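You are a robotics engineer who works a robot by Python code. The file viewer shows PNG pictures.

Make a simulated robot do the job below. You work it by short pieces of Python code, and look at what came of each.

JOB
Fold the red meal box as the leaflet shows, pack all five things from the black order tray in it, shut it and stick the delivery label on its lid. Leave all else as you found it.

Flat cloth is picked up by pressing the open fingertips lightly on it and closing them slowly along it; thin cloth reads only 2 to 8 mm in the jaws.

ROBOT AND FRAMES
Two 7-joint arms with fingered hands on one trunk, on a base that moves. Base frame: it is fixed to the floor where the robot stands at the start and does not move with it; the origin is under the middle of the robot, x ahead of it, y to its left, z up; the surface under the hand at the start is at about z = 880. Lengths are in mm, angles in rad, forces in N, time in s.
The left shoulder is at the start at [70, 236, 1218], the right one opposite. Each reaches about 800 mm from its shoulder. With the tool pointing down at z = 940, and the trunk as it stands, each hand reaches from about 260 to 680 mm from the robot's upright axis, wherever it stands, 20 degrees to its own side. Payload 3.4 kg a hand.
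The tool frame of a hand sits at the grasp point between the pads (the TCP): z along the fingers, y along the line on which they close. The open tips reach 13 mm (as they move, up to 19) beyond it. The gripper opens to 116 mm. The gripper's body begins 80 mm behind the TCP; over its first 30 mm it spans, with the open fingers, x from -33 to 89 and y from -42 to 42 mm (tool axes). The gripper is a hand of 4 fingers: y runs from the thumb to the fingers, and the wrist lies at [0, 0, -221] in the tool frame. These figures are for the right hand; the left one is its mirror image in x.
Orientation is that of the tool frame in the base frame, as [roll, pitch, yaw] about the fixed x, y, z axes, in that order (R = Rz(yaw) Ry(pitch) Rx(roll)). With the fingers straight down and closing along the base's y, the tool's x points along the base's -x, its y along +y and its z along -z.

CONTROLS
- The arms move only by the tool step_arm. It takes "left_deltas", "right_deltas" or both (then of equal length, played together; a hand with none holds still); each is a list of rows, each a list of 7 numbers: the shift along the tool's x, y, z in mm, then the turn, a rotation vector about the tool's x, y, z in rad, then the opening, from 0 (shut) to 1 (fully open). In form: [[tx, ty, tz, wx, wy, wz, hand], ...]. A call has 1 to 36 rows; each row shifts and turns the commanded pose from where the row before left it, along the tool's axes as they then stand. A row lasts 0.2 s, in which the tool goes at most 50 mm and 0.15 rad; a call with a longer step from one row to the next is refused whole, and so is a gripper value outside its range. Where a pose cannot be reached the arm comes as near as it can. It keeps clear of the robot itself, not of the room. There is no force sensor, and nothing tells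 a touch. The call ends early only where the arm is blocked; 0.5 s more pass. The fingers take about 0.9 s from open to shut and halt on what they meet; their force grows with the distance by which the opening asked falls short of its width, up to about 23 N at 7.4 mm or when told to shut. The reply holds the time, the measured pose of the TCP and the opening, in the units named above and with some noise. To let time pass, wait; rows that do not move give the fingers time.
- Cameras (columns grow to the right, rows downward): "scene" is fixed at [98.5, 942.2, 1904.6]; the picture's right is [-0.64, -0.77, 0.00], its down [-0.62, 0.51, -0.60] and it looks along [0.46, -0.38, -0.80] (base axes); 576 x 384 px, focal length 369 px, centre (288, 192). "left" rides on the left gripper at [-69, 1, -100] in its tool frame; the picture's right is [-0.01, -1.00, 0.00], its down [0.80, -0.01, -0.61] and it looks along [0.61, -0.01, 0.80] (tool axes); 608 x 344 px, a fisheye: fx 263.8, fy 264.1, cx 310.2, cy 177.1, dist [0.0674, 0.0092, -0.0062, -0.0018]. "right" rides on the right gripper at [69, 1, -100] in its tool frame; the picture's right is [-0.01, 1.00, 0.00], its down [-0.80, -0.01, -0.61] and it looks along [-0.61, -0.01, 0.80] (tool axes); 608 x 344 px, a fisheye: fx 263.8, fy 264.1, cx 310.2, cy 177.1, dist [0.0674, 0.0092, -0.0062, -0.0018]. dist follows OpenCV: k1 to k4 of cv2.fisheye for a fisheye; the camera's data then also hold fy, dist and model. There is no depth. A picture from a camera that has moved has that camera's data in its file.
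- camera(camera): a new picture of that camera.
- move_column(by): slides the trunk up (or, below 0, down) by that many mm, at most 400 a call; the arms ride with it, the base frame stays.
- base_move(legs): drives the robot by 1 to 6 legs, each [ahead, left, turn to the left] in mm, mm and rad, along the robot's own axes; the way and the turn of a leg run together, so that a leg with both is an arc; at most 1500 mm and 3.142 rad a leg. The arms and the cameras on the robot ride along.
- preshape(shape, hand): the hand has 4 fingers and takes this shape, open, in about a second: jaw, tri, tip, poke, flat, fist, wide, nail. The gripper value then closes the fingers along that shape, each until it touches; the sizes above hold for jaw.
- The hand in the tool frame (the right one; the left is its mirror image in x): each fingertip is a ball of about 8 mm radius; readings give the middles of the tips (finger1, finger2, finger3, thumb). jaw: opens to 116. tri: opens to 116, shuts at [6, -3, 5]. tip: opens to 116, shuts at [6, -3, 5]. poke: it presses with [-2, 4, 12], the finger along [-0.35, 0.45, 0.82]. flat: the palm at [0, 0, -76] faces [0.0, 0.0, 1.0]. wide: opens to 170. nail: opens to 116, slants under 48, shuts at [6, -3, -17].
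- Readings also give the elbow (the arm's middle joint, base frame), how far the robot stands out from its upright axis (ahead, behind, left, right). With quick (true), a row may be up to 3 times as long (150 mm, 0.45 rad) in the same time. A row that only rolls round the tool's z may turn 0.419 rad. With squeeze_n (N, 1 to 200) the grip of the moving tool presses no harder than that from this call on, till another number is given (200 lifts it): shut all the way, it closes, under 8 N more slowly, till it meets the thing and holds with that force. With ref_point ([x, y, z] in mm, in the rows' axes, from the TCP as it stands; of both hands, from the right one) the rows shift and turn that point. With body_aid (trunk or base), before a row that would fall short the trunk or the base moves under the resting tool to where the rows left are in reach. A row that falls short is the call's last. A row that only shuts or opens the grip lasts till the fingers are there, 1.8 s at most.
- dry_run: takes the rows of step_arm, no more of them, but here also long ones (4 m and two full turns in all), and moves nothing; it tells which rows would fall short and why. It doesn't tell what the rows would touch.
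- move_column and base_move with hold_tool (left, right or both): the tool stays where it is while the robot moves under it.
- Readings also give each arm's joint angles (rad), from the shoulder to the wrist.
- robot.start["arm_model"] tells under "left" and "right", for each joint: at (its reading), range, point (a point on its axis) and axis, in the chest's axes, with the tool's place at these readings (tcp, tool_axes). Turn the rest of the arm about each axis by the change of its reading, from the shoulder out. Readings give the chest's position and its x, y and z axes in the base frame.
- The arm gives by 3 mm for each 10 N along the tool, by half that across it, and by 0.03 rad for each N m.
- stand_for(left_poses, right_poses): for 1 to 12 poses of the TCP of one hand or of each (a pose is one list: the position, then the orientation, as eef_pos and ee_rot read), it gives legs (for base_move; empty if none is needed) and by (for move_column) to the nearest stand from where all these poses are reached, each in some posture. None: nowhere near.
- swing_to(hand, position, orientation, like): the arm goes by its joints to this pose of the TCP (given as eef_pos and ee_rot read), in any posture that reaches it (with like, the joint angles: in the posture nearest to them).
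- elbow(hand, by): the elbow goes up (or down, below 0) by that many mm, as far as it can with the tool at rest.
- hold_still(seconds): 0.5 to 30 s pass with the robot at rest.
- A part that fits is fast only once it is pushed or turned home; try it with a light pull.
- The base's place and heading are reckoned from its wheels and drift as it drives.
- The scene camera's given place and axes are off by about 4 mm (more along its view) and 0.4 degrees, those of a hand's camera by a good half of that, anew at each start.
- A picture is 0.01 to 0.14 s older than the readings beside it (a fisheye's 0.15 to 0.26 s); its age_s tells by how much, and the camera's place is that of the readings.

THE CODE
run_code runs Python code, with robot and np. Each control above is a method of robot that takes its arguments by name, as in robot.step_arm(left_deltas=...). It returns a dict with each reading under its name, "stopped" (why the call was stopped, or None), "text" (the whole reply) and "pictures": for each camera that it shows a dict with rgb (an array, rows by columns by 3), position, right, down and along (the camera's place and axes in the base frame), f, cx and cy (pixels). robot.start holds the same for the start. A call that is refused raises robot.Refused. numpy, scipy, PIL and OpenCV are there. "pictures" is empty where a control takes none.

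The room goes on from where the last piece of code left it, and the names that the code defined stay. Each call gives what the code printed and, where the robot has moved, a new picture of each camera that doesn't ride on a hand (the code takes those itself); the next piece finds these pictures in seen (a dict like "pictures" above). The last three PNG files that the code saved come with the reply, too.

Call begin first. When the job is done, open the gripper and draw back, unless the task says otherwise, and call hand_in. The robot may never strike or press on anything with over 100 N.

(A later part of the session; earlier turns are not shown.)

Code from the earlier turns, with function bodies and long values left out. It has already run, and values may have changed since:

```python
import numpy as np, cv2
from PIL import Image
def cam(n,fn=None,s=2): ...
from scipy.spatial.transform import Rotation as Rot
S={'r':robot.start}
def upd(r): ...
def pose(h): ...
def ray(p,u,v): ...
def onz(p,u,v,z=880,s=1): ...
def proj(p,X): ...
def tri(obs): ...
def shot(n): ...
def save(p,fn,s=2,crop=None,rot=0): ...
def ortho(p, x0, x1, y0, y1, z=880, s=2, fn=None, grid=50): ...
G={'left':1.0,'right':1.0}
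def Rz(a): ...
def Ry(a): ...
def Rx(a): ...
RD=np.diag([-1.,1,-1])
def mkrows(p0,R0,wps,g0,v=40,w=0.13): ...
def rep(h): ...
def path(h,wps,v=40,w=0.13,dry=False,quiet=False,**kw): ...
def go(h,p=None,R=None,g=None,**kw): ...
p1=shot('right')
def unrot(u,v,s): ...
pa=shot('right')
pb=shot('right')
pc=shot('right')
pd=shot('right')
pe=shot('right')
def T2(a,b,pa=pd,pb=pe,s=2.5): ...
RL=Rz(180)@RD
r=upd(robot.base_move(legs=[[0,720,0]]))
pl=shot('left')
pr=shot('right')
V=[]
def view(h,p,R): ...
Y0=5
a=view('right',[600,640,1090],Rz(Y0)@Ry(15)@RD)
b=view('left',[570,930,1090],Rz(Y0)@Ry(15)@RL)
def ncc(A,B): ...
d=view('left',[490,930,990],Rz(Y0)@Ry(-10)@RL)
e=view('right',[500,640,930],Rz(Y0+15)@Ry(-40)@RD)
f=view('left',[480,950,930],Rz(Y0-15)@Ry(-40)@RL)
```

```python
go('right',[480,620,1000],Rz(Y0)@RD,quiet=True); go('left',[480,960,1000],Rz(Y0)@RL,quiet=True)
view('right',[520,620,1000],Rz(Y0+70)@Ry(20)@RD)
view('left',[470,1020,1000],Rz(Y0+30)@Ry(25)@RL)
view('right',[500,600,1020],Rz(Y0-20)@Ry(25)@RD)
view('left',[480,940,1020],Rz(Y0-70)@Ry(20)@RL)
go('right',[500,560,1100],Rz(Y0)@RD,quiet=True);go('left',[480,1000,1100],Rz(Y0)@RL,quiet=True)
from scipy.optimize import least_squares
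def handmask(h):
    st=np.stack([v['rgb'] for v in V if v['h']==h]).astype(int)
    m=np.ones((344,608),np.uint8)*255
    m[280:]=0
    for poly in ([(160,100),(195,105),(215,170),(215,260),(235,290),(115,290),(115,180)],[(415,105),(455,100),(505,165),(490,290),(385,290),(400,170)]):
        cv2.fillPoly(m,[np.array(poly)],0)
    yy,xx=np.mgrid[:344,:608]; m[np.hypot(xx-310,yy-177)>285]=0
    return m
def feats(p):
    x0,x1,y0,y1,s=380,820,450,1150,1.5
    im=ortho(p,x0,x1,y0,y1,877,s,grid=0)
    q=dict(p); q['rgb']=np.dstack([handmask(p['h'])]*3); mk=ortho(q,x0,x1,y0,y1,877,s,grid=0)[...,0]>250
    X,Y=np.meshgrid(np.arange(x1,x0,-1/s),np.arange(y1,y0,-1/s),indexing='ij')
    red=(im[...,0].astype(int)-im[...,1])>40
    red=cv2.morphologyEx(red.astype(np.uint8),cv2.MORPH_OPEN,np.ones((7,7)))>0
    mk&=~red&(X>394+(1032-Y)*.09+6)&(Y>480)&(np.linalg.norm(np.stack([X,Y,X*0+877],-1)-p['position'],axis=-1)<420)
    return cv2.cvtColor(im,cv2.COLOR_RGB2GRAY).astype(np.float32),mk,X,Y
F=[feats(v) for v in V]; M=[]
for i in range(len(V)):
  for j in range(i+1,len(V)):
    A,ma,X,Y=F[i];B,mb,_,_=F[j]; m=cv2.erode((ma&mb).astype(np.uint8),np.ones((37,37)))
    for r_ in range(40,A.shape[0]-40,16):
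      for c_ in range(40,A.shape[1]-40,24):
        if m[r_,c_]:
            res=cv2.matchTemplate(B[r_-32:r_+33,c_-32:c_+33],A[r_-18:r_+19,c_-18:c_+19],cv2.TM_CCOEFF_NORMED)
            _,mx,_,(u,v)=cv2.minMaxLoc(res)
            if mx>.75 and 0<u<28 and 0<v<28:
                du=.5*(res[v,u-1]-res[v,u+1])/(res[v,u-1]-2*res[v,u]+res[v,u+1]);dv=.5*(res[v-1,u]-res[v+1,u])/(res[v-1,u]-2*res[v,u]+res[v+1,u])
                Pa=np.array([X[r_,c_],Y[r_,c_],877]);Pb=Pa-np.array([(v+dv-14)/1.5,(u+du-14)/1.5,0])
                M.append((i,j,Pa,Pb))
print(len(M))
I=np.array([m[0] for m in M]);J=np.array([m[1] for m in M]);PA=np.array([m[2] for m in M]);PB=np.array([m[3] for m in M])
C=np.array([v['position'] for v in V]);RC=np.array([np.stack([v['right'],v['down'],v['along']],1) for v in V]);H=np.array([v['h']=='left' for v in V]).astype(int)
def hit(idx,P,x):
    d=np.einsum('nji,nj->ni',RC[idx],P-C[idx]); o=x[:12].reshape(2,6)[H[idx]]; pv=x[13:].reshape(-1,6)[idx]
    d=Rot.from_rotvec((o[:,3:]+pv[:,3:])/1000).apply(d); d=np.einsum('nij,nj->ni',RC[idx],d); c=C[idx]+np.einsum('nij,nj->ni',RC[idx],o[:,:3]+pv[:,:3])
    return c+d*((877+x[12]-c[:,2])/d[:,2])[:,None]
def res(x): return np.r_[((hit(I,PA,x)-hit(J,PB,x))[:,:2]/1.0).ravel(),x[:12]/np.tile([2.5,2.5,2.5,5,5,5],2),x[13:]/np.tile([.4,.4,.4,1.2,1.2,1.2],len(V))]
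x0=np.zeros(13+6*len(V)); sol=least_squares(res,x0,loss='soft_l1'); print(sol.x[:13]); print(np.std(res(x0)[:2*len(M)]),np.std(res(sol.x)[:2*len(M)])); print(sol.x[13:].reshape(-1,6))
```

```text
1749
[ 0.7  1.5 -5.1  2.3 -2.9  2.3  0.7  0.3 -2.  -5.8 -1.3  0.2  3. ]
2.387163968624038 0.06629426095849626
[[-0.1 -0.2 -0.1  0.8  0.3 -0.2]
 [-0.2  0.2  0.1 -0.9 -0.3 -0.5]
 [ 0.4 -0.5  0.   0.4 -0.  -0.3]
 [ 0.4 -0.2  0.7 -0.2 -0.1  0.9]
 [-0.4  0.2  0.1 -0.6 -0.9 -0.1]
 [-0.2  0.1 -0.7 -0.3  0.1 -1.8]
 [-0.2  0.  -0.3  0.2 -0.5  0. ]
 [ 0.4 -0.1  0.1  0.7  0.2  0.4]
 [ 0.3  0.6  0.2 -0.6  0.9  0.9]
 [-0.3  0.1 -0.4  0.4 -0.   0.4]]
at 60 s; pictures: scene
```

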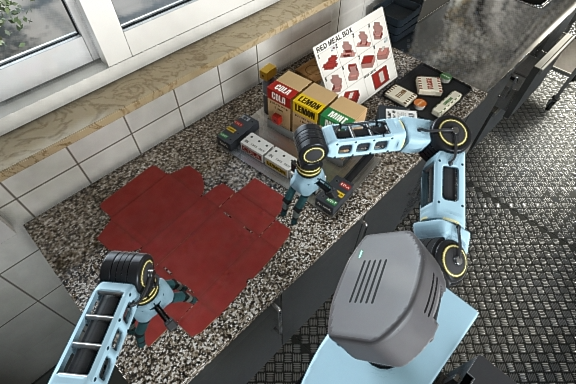

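```python
CAL={'right':sol.x[:6].copy(),'left':sol.x[6:12].copy()}
def fix(p,h):
    if p.get('fixed') or h not in CAL: return p
    Rc=np.stack([p['right'],p['down'],p['along']],1); o=CAL[h]
    p['position']=p['position']+Rc@o[:3]; Rn=Rc@Rot.from_rotvec(o[3:]/1000).as_matrix()
    p['right'],p['down'],p['along']=Rn.T; p['fixed']=True; p['h']=h; return p
for v in V: fix(v,v['h'])
for v in (p1,pa,pb,pc,pd,pe,pr): fix(v,'right')
fix(pl,'left')
def shot(n):
    return fix(upd(robot.camera(camera=n))['pictures'][n],n)
# box frame: origin BO (floor centre on the counter), yaw BY ; X away from robot, Y left
BX={'o':np.array([666.,799.,880.]),'yaw':10.8}
def W(p): return BX['o']+np.asarray(p,float)@Rz(BX['yaw']).T
def B(P): return (np.asarray(P,float)-BX['o'])@Rz(BX['yaw'])
def orthoB(p,x0,x1,y0,y1,z=2,s=2,fn=None,grid=50):
    q=dict(p); q['position']=B(p['position']); 
    for k in('right','down','along'): q[k]=Rz(BX['yaw']).T@p[k]
    return ortho(q,x0,x1,y0,y1,z,s,fn,grid)
orthoB(a,-200,230,-350,60,2,3,'a.png'); orthoB(b,-200,280,-60,350,2,3,'b.png'); orthoB(pl,-200,470,-300,350,2,2,'c.png')
```

```text
at 60 s; pictures: a.png, b.png, c.png
```

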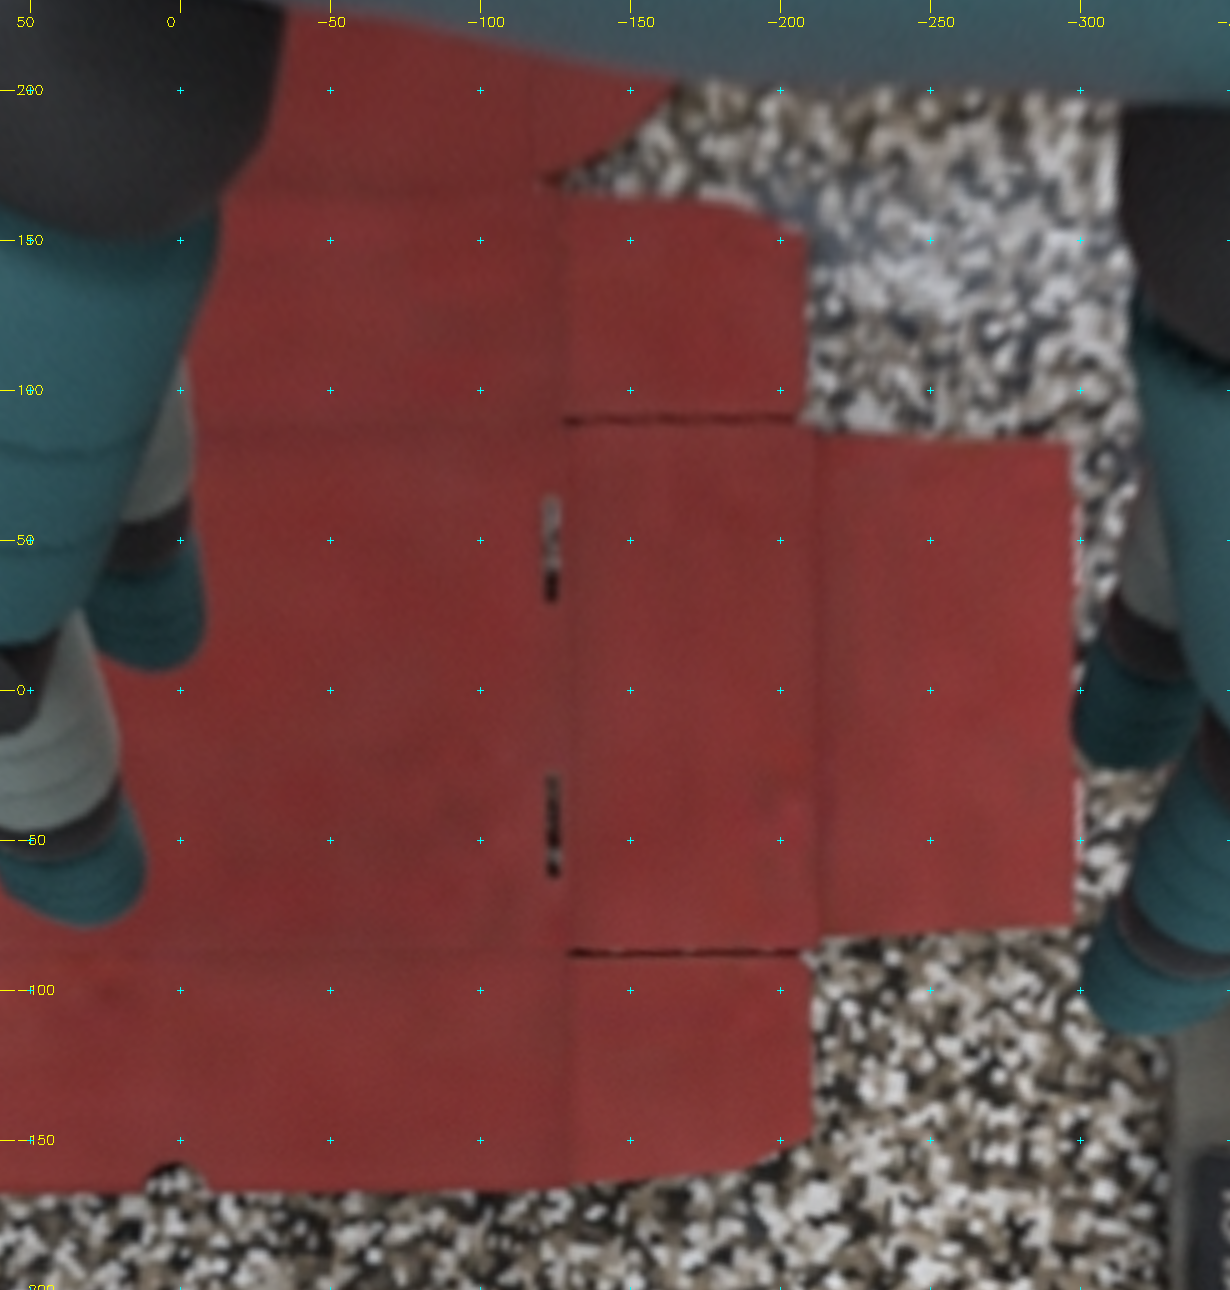

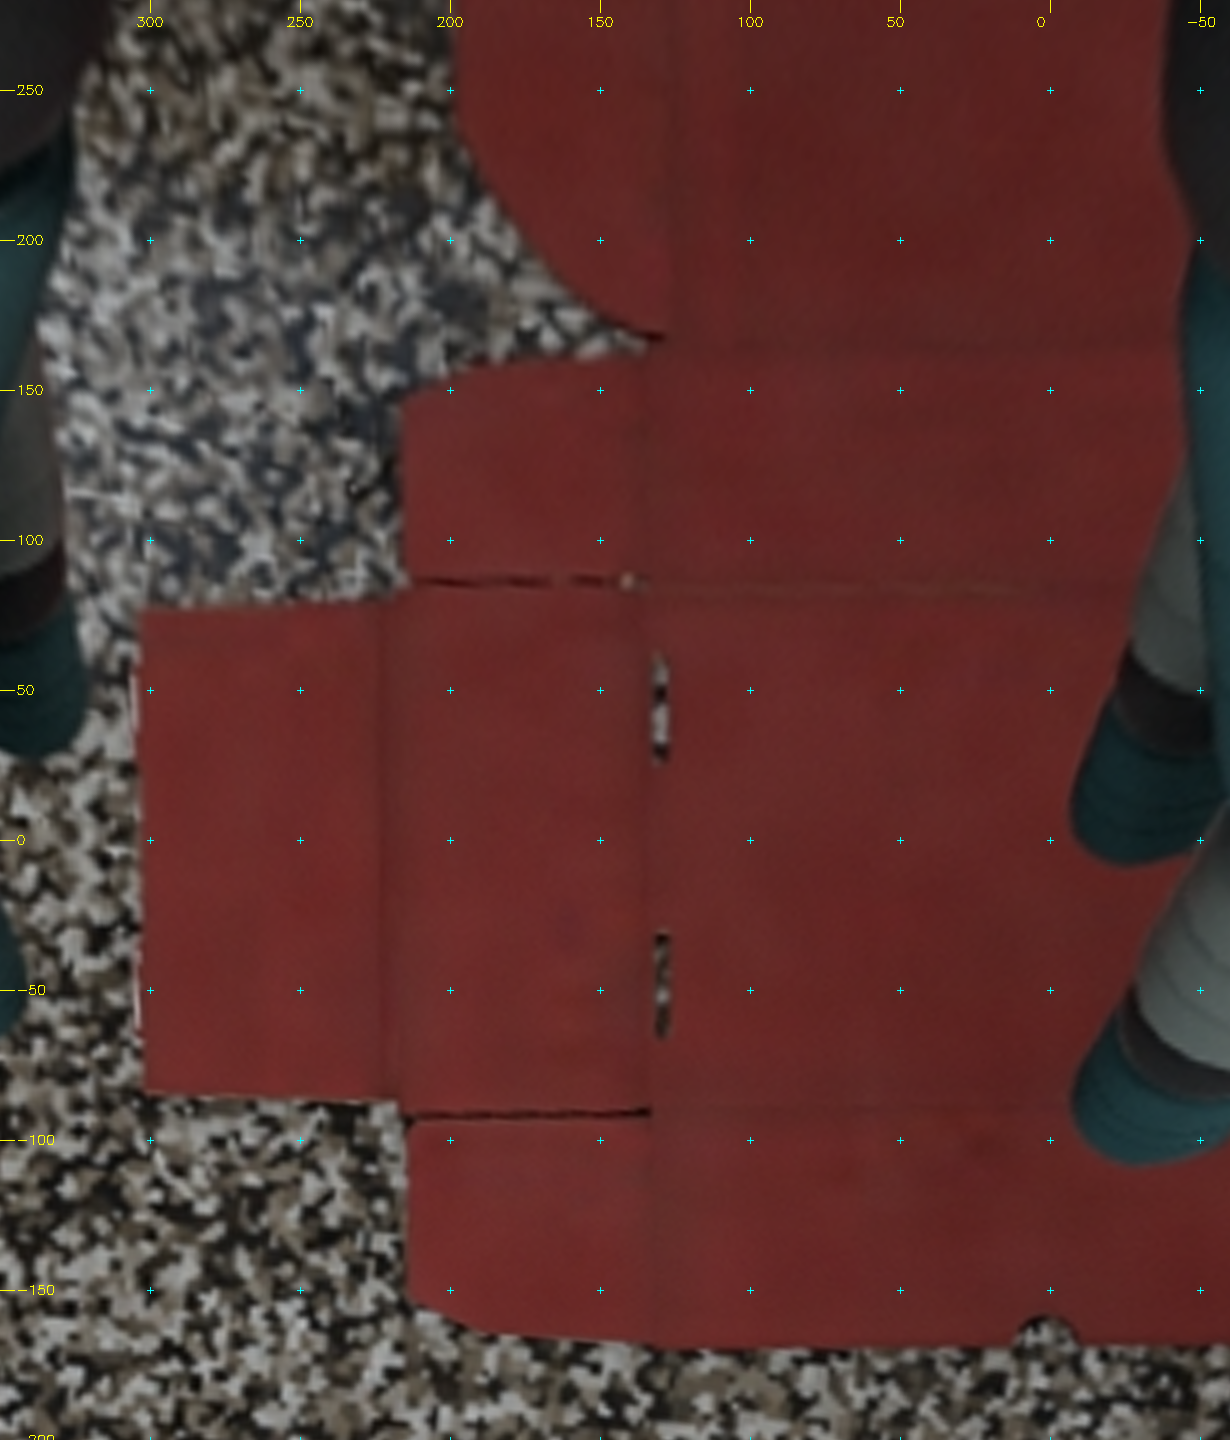

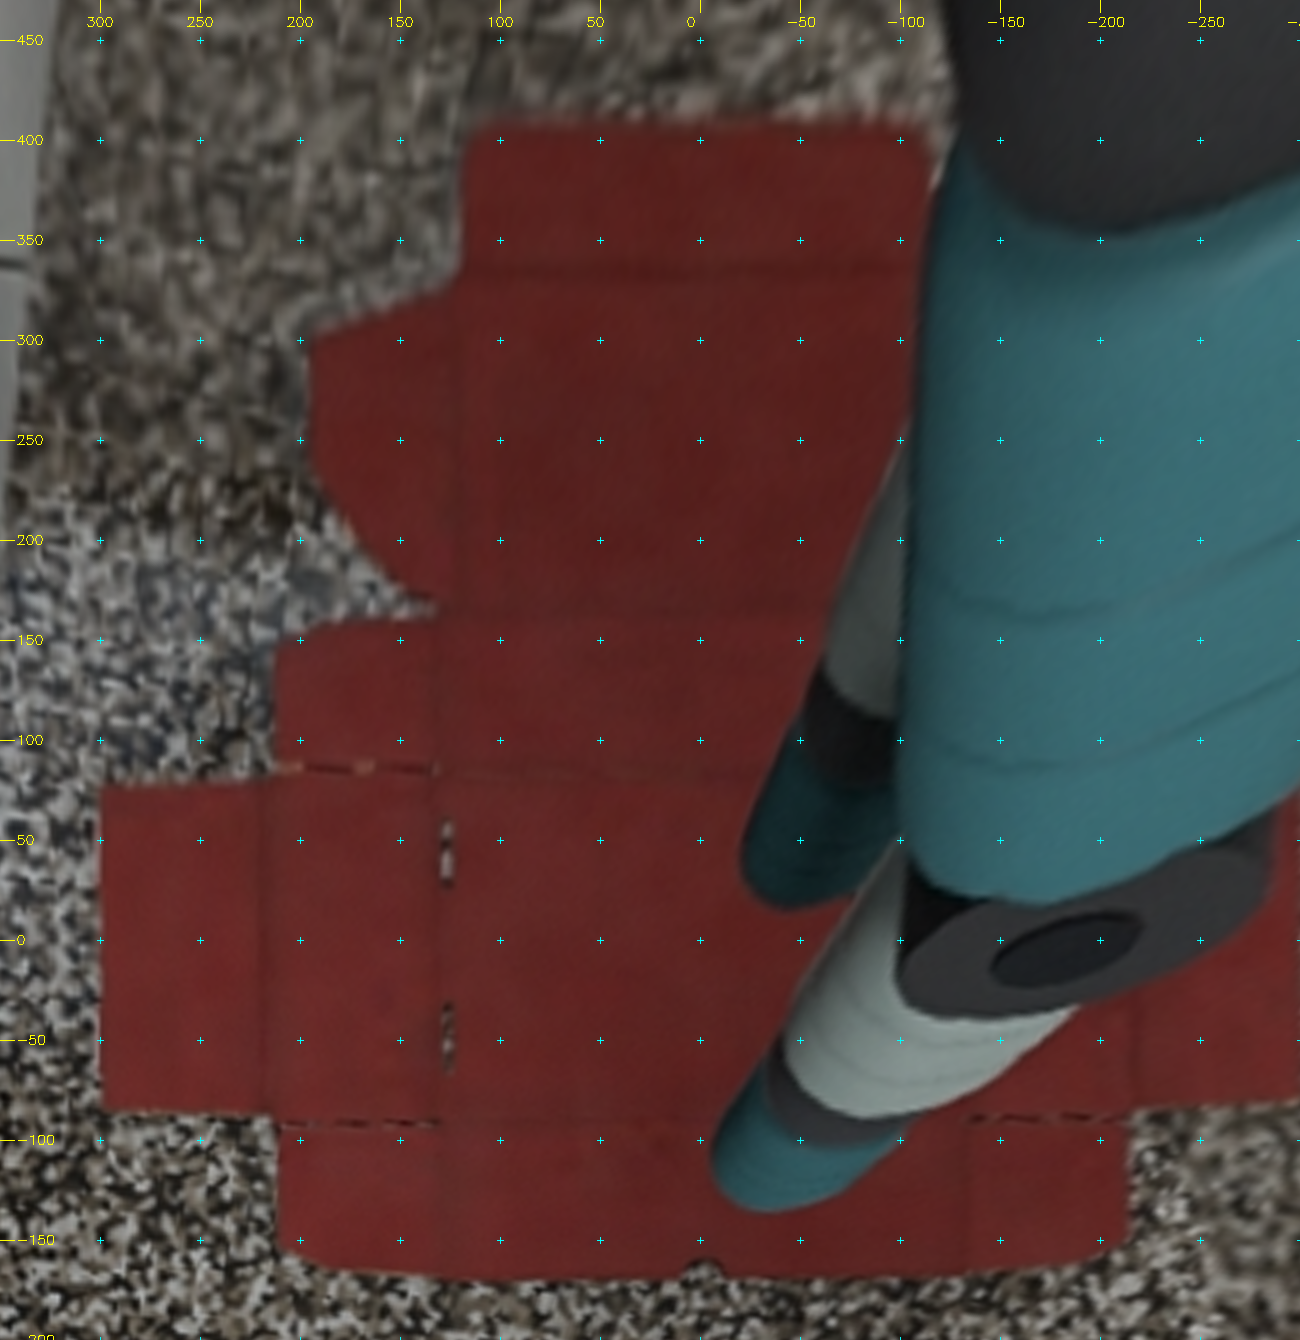

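```python
BX['o']=W([-2,2.5,0]); BX['yaw']=11.3; print(BX)
def shape(h,s):
    r=upd(robot.preshape(shape=s,hand=h)); G[h]=1.0; print(h,s,r[h+'_width'],r[h+'_fingertips'])
def grip(h,g,n=1,**kw):
    r=upd(robot.step_arm(**{h+'_deltas':[[0,0,0,0,0,0,g]]*n},**kw)); G[h]=g; print(h,'w',r[h+'_width'],r[h+'_fingertips']); return r
go('right',[500,700,1050],Rz(5+90)@RD)
go('left',[480,830,1030],Rz(5-90)@Ry(-45)@RL)
shape('right','nail'); q1=shot('left')
grip('right',.3); q2=shot('left')
grip('right',0); q3=shot('left'); q4=shot('right')
def tile(ps,fn,crop=None,s=2,cols=2,rot=180):
    ims=[]
    for p in ps:
        im=Image.fromarray(p['rgb']); 
        if crop: im=im.crop(crop)
        im=im.resize((int(im.width*s),int(im.height*s)),Image.BICUBIC)
        if p.get('model')=='fisheye' and rot: im=im.rotate(rot)
        ims.append(im)
    w=max(i.width for i in ims);h=max(i.height for i in ims); rows=(len(ims)+cols-1)//cols
    o=Image.new('RGB',(w*min(cols,len(ims)),h*rows))
    for i,im in enumerate(ims): o.paste(im,((i%cols)*w,(i//cols)*h))
    o.save(fn)
tile([q1,q2,q3,q4],'a.png',(160,60,460,300),2.6)
```

```text
{'o': array([663.6, 801.1, 880. ]), 'yaw': 11.3}
right at [ 500.   698.7 1052. ] err [ 0.  -1.3  2. ] roterr 0.3 w 115.8
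left at [ 483.7  830.4 1030.3] err [3.7 0.4 0.3] roterr 0.2 w 115.8
right nail 115.8 [[18.6, 66.5, 5.3], [-19.3, 66.1, 5.2], [-18.8, -66.4, 5.2], [19.5, -65.5, 5.3]]
right w 34.7 [[18.6, 24.5, -16.3], [-19.1, 25.4, -17.6], [-19.0, -25.6, -16.7], [18.5, -24.2, -16.9]]
right w 0.2 [[19.1, 6.2, -18.4], [-19.3, 4.3, -19.1], [-19.3, -4.4, -19.2], [19.1, -4.2, -19.7]]
at 72 s; pictures: scene, a.png
```

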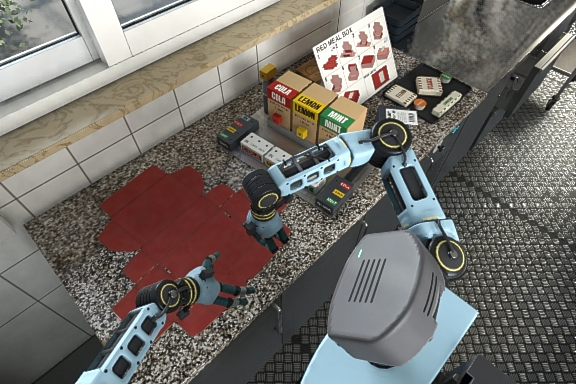

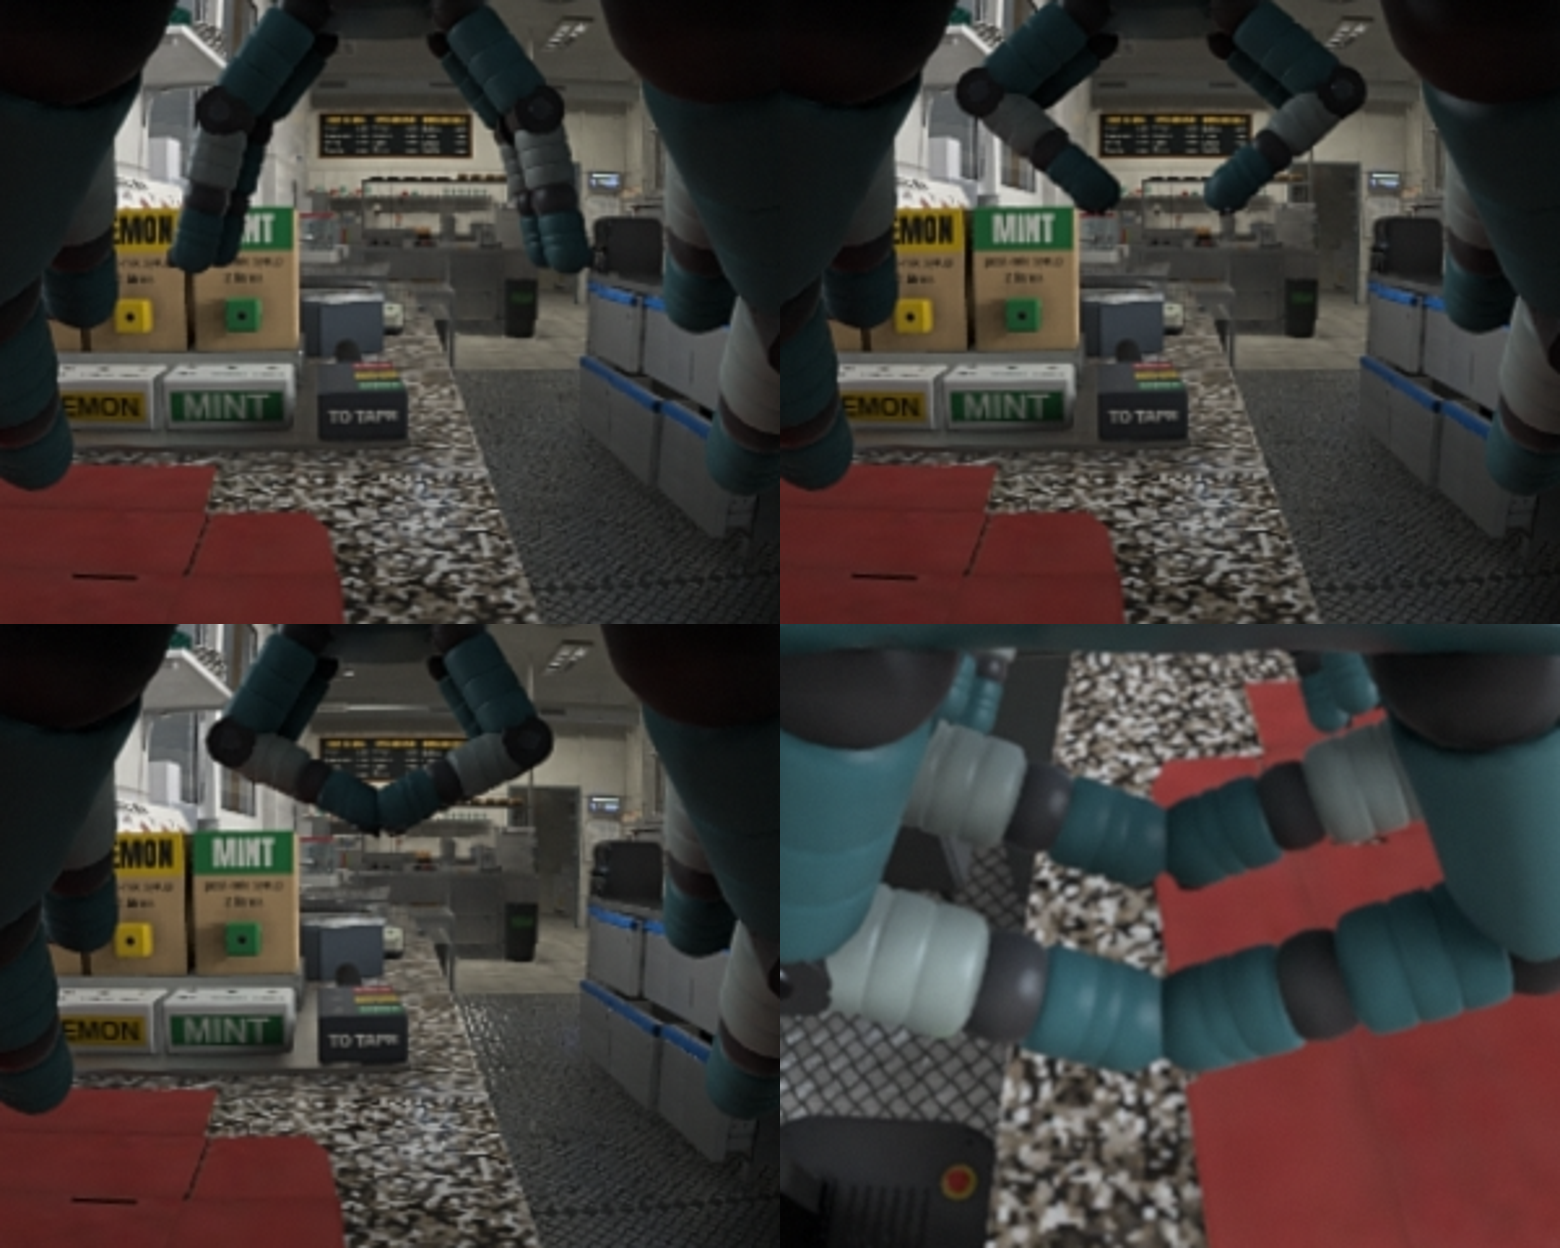

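```python
def side(p,h='right',s=4,xo=-19):
    # picture of plane x=xo in tool frame of h
    P0,R=pose(h); ys=np.arange(-100,100,1/s); zs=np.arange(-110,40,1/s); Yy,Zz=np.meshgrid(ys,zs)
    P=P0+np.stack([Yy*0+xo,Yy,Zz],-1)@R.T; uv=proj(p,P).astype(np.float32); im=cv2.remap(p['rgb'],uv[...,0],uv[...,1],cv2.INTER_CUBIC)
    im=np.clip(255*(im/255.)**.6,0,255).astype(np.uint8)
    for y in range(-100,100,20):
        for z in range(-100,40,20): cv2.drawMarker(im,(int((y+100)*s),int((z+110)*s)),(255,255,0) if y and z else (255,0,0),cv2.MARKER_CROSS,7,1)
    return {'rgb':im}
go('left',[487,800,1050],Rz(5-90)@Ry(-50)@RL)
ims=[]
for g in (1,.7,.55,.41,.3):
    grip('right',g); ims.append(side(shot('left'),s=2.6))
shape('right','jaw')
for g in (.5,0):
    grip('right',g); ims.append(side(shot('left'),s=2.6))
for s_ in ('flat','poke','wide','fist','tip'):
    shape('right',s_)
    if s_=='tip': grip('right',0)
    ims.append(side(shot('left'),s=2.6))
tile(ims,'a.png',s=1,cols=3)
```

```text
left at [ 486.5  799.  1049.9] err [-0.5 -1.  -0.1] roterr 0.1 w 115.8
right w 115.2 [[18.4, 64.8, 4.8], [-19.4, 66.3, 4.1], [-18.9, -66.0, 5.2], [19.2, -67.4, 5.4]]
right w 81.7 [[19.4, 47.0, 4.5], [-19.4, 48.7, 4.8], [-19.1, -47.7, 4.3], [18.9, -48.8, 5.2]]
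right w 64.2 [[19.1, 38.3, -3.1], [-18.4, 37.4, -1.7], [-18.3, -37.9, -3.6], [19.5, -38.7, -2.2]]
right w 49.0 [[18.7, 27.3, -13.3], [-18.4, 26.7, -12.9], [-19.4, -26.8, -13.6], [18.9, -27.9, -12.1]]
right w 30.2 [[19.0, 24.6, -17.4], [-19.0, 23.6, -17.8], [-18.7, -23.4, -17.5], [18.5, -24.3, -17.3]]
right jaw 114.0 [[19.8, 63.2, 5.4], [-18.9, 64.2, 4.7], [-19.3, -63.1, 5.6], [18.3, -65.3, 5.5]]
right w 57.3 [[18.4, 37.1, 4.2], [-18.8, 36.6, 6.1], [-18.8, -36.1, 5.1], [19.1, -37.3, 4.5]]
right w 0.2 [[18.9, 5.9, 5.6], [-19.2, 4.5, 4.2], [-19.4, -4.8, 4.3], [19.4, -4.5, 4.3]]
right flat 0.2 [[18.5, 30.0, 14.5], [-18.9, 9.6, 13.4], [-18.7, -10.0, 13.3], [18.7, 19.0, 3.2]]
right poke 0.2 [[19.0, 12.7, -18.8], [-18.5, 11.9, -16.9], [-18.8, -12.2, -18.7], [2.8, 4.1, 5.9]]
right wide 168.8 [[19.8, 91.5, -10.9], [-18.6, 91.9, -11.9], [-18.2, -91.3, -11.1], [18.0, -92.0, -11.5]]
right fist 0.2 [[19.1, -20.3, -3.4], [-19.0, 7.7, 12.0], [-19.4, -0.8, 8.1], [18.0, -25.4, 12.9]]
right tip 113.9 [[19.3, 51.6, 9.2], [-18.9, 49.5, 9.9], [-18.8, -53.1, 8.6], [18.7, -64.3, 4.7]]
right w 0.2 [[18.7, 7.2, 6.0], [-18.4, 6.0, 4.9], [-18.5, -6.0, 4.7], [18.0, -5.7, 4.6]]
at 95 s; pictures: scene, a.png
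```

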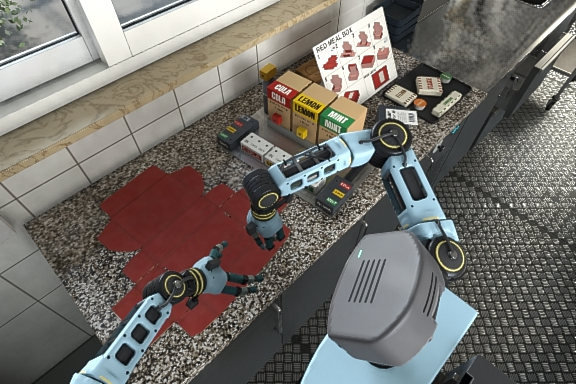

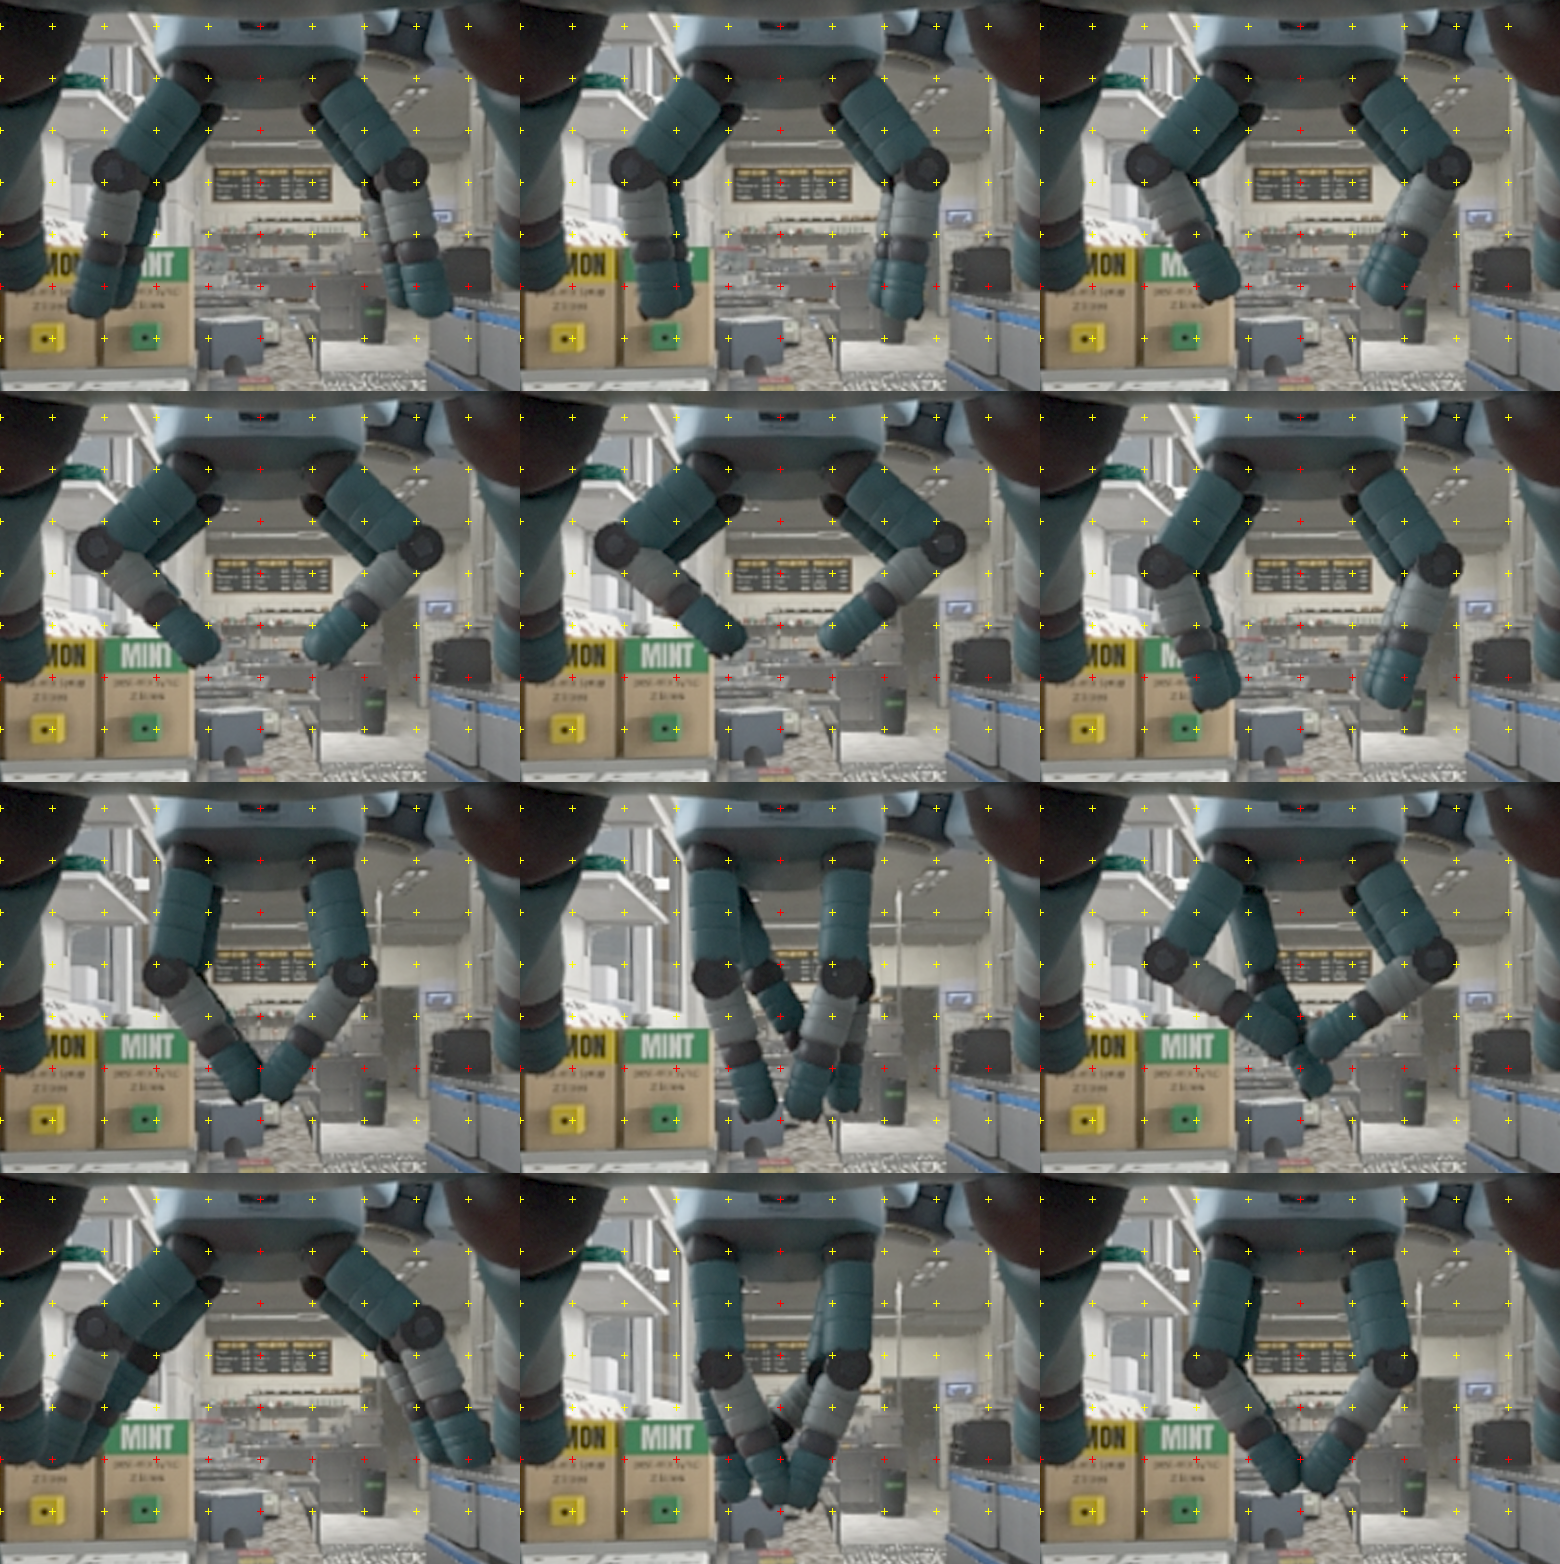

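```python
shape('right','jaw')
go('left',[470,900,1050],Rz(5-45)@Ry(-20)@RL,quiet=True)
go('left',[470,950,1050],Rz(5)@RL,quiet=True)
go('right',[480,640,1050],Rz(5)@RD,quiet=True)
orthoB(f,-200,100,50,340,2,3.5,'a.png'); orthoB(e,-200,100,-340,0,2,3.5,'b.png');  orthoB(d,-200,250,50,340,2,3,'c.png')
```

```text
right jaw 114.5 [[18.9, 56.8, 8.5], [-19.6, 58.1, 7.3], [-19.2, -58.0, 6.8], [18.8, -59.4, 7.0]]
at 103 s; pictures: scene, a.png, b.png, c.png
```

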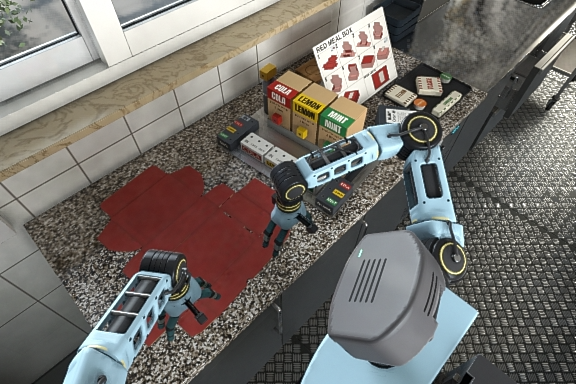

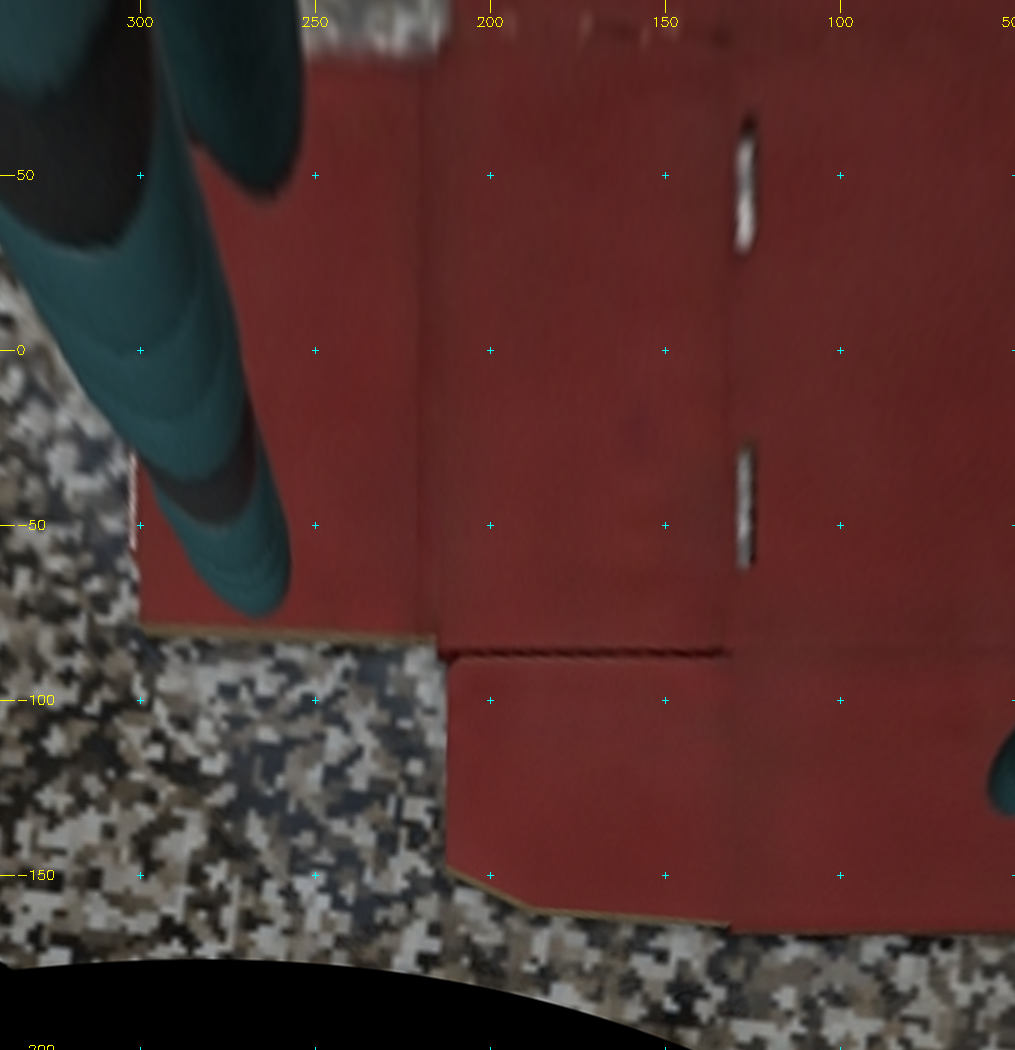

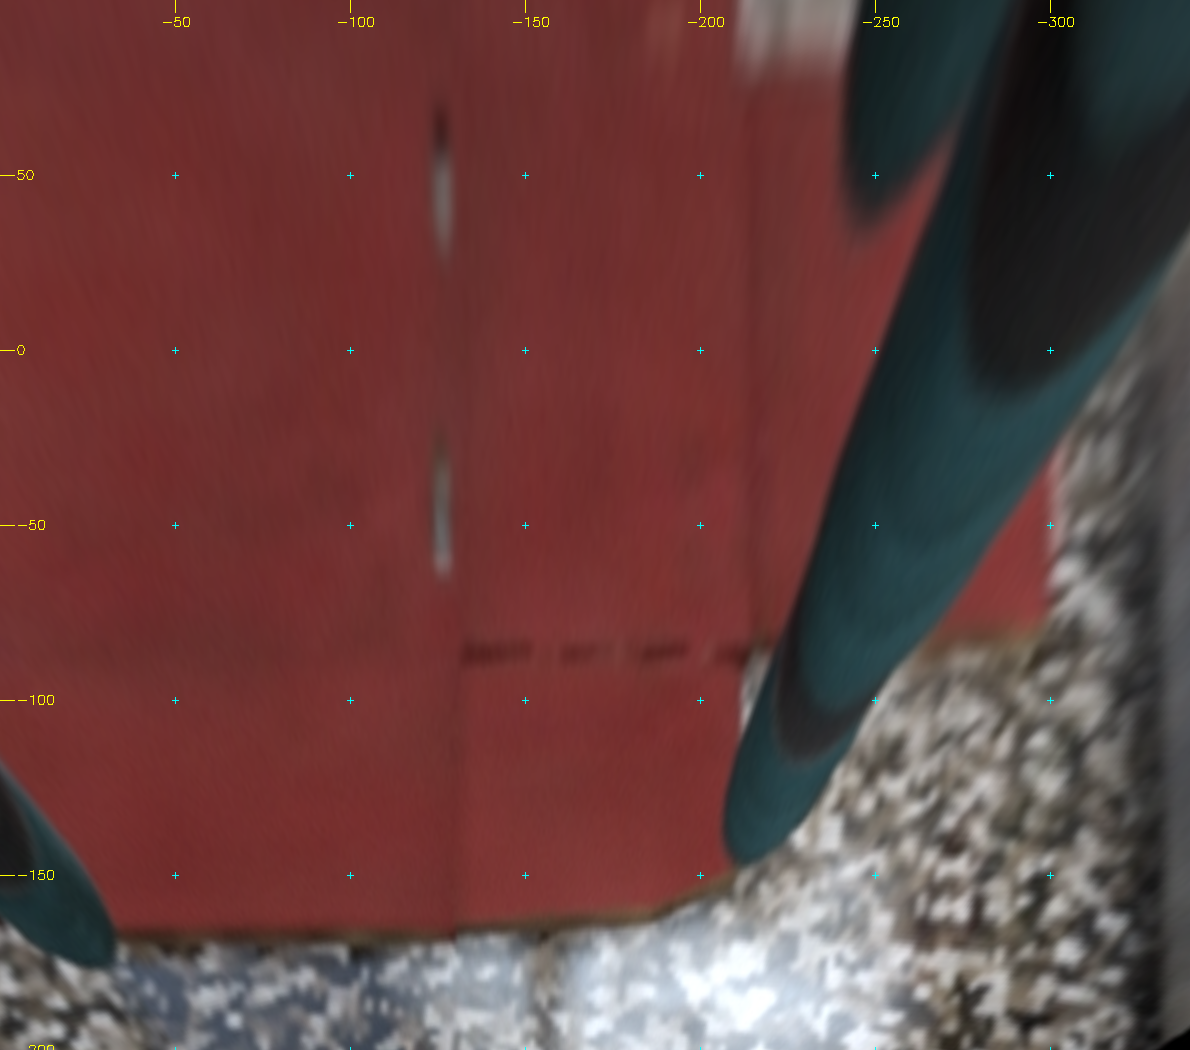

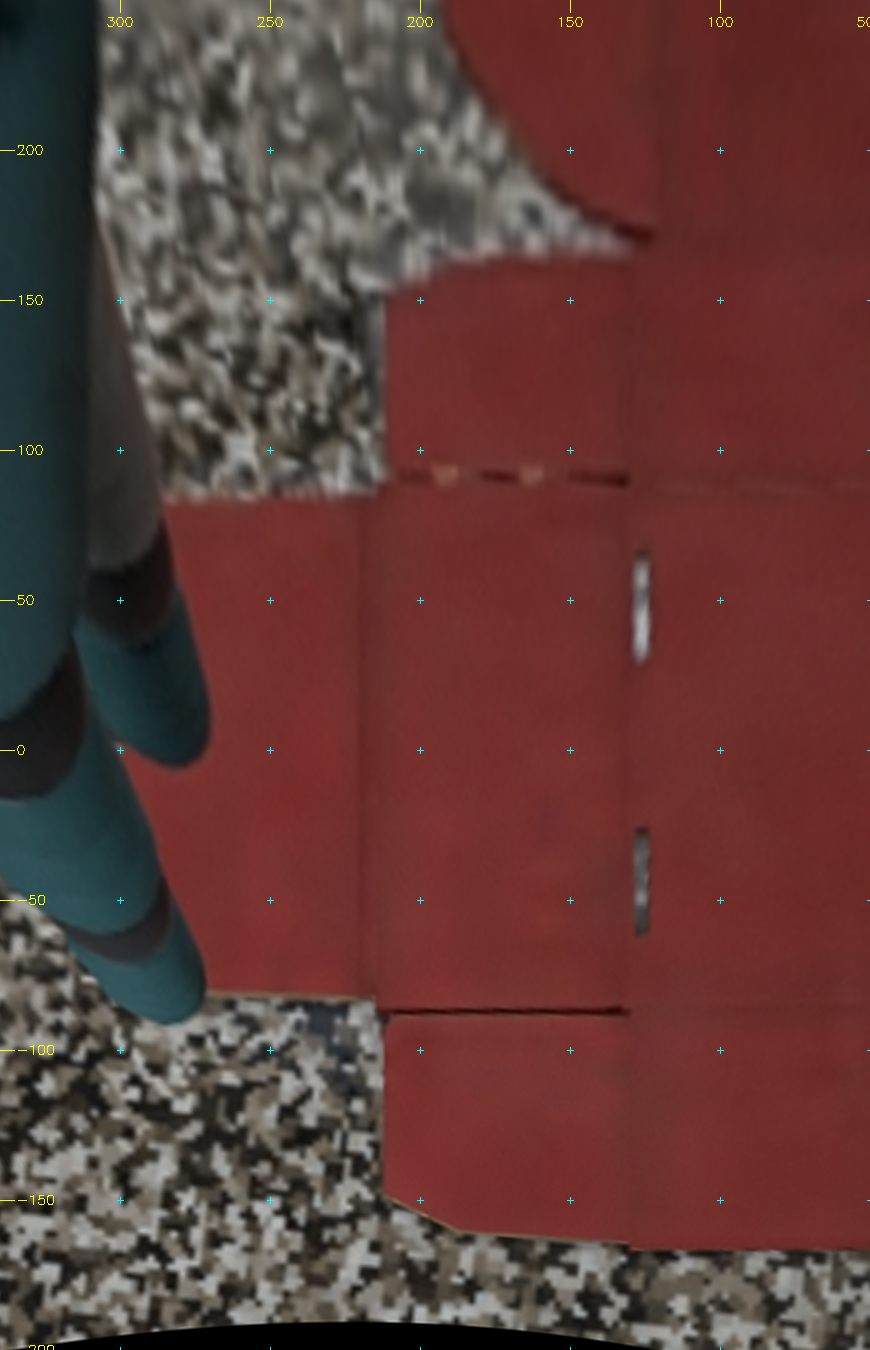

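```python
go('left',[470,1080,1080],Rz(5)@Ry(20)@RL,quiet=True); upd(robot.hold_still(seconds=.5))
q=shot('left'); ortho(q,300,800,700,1300,880,2,'a.png'); ortho(pl,300,1250,400,1400,880,1.2,'b.png',100); save(q,'c.png',2,rot=180)
print(S['r']['text'])
```

```text
time_s: 105.3
left_eef_pos: [470.4, 1080.8, 1080.1]
left_ee_rot: [3.137, 0.351, 0.089]
left_width: 115.8
left_shape: jaw
left_fingertips: [[-18.8, 66.3, 5.1], [19.7, 66.2, 4.7], [18.5, -65.8, 5.1], [-18.8, -65.9, 4.7]]
left_joint angles: [-0.805, 2.323, 0.73, 1.604, -0.902, 1.656, 2.072]
left_elbow: [259.7, 1188.4, 1340.4]
right_eef_pos: [480.3, 641.5, 1051.1]
right_ee_rot: [3.14, -0.002, -3.051]
right_width: 115.6
right_shape: jaw
right_fingertips: [[19.0, 65.1, 5.4], [-20.0, 65.1, 4.3], [-19.0, -66.0, 5.4], [17.6, -65.6, 5.7]]
right_joint angles: [2.061, 0.796, -1.922, 2.073, 1.874, -1.421, -0.375]
right_elbow: [368.6, 356.6, 1306.5]
trunk travel left (down, up): [-724.0, 216.0]
robot x, y, heading: [65.8, 748.0, 0.091]
stands out: [564.0, 263.0, 500.0, 481.0]
chest position: [71.8, 745.1, 1217.7]
chest axes: [[0.9958, 0.0913, -0.0028], [-0.0913, 0.9958, -0.0005], [0.0027, 0.0007, 1.0]]
at 105 s; pictures: scene, a.png, b.png, c.png
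```

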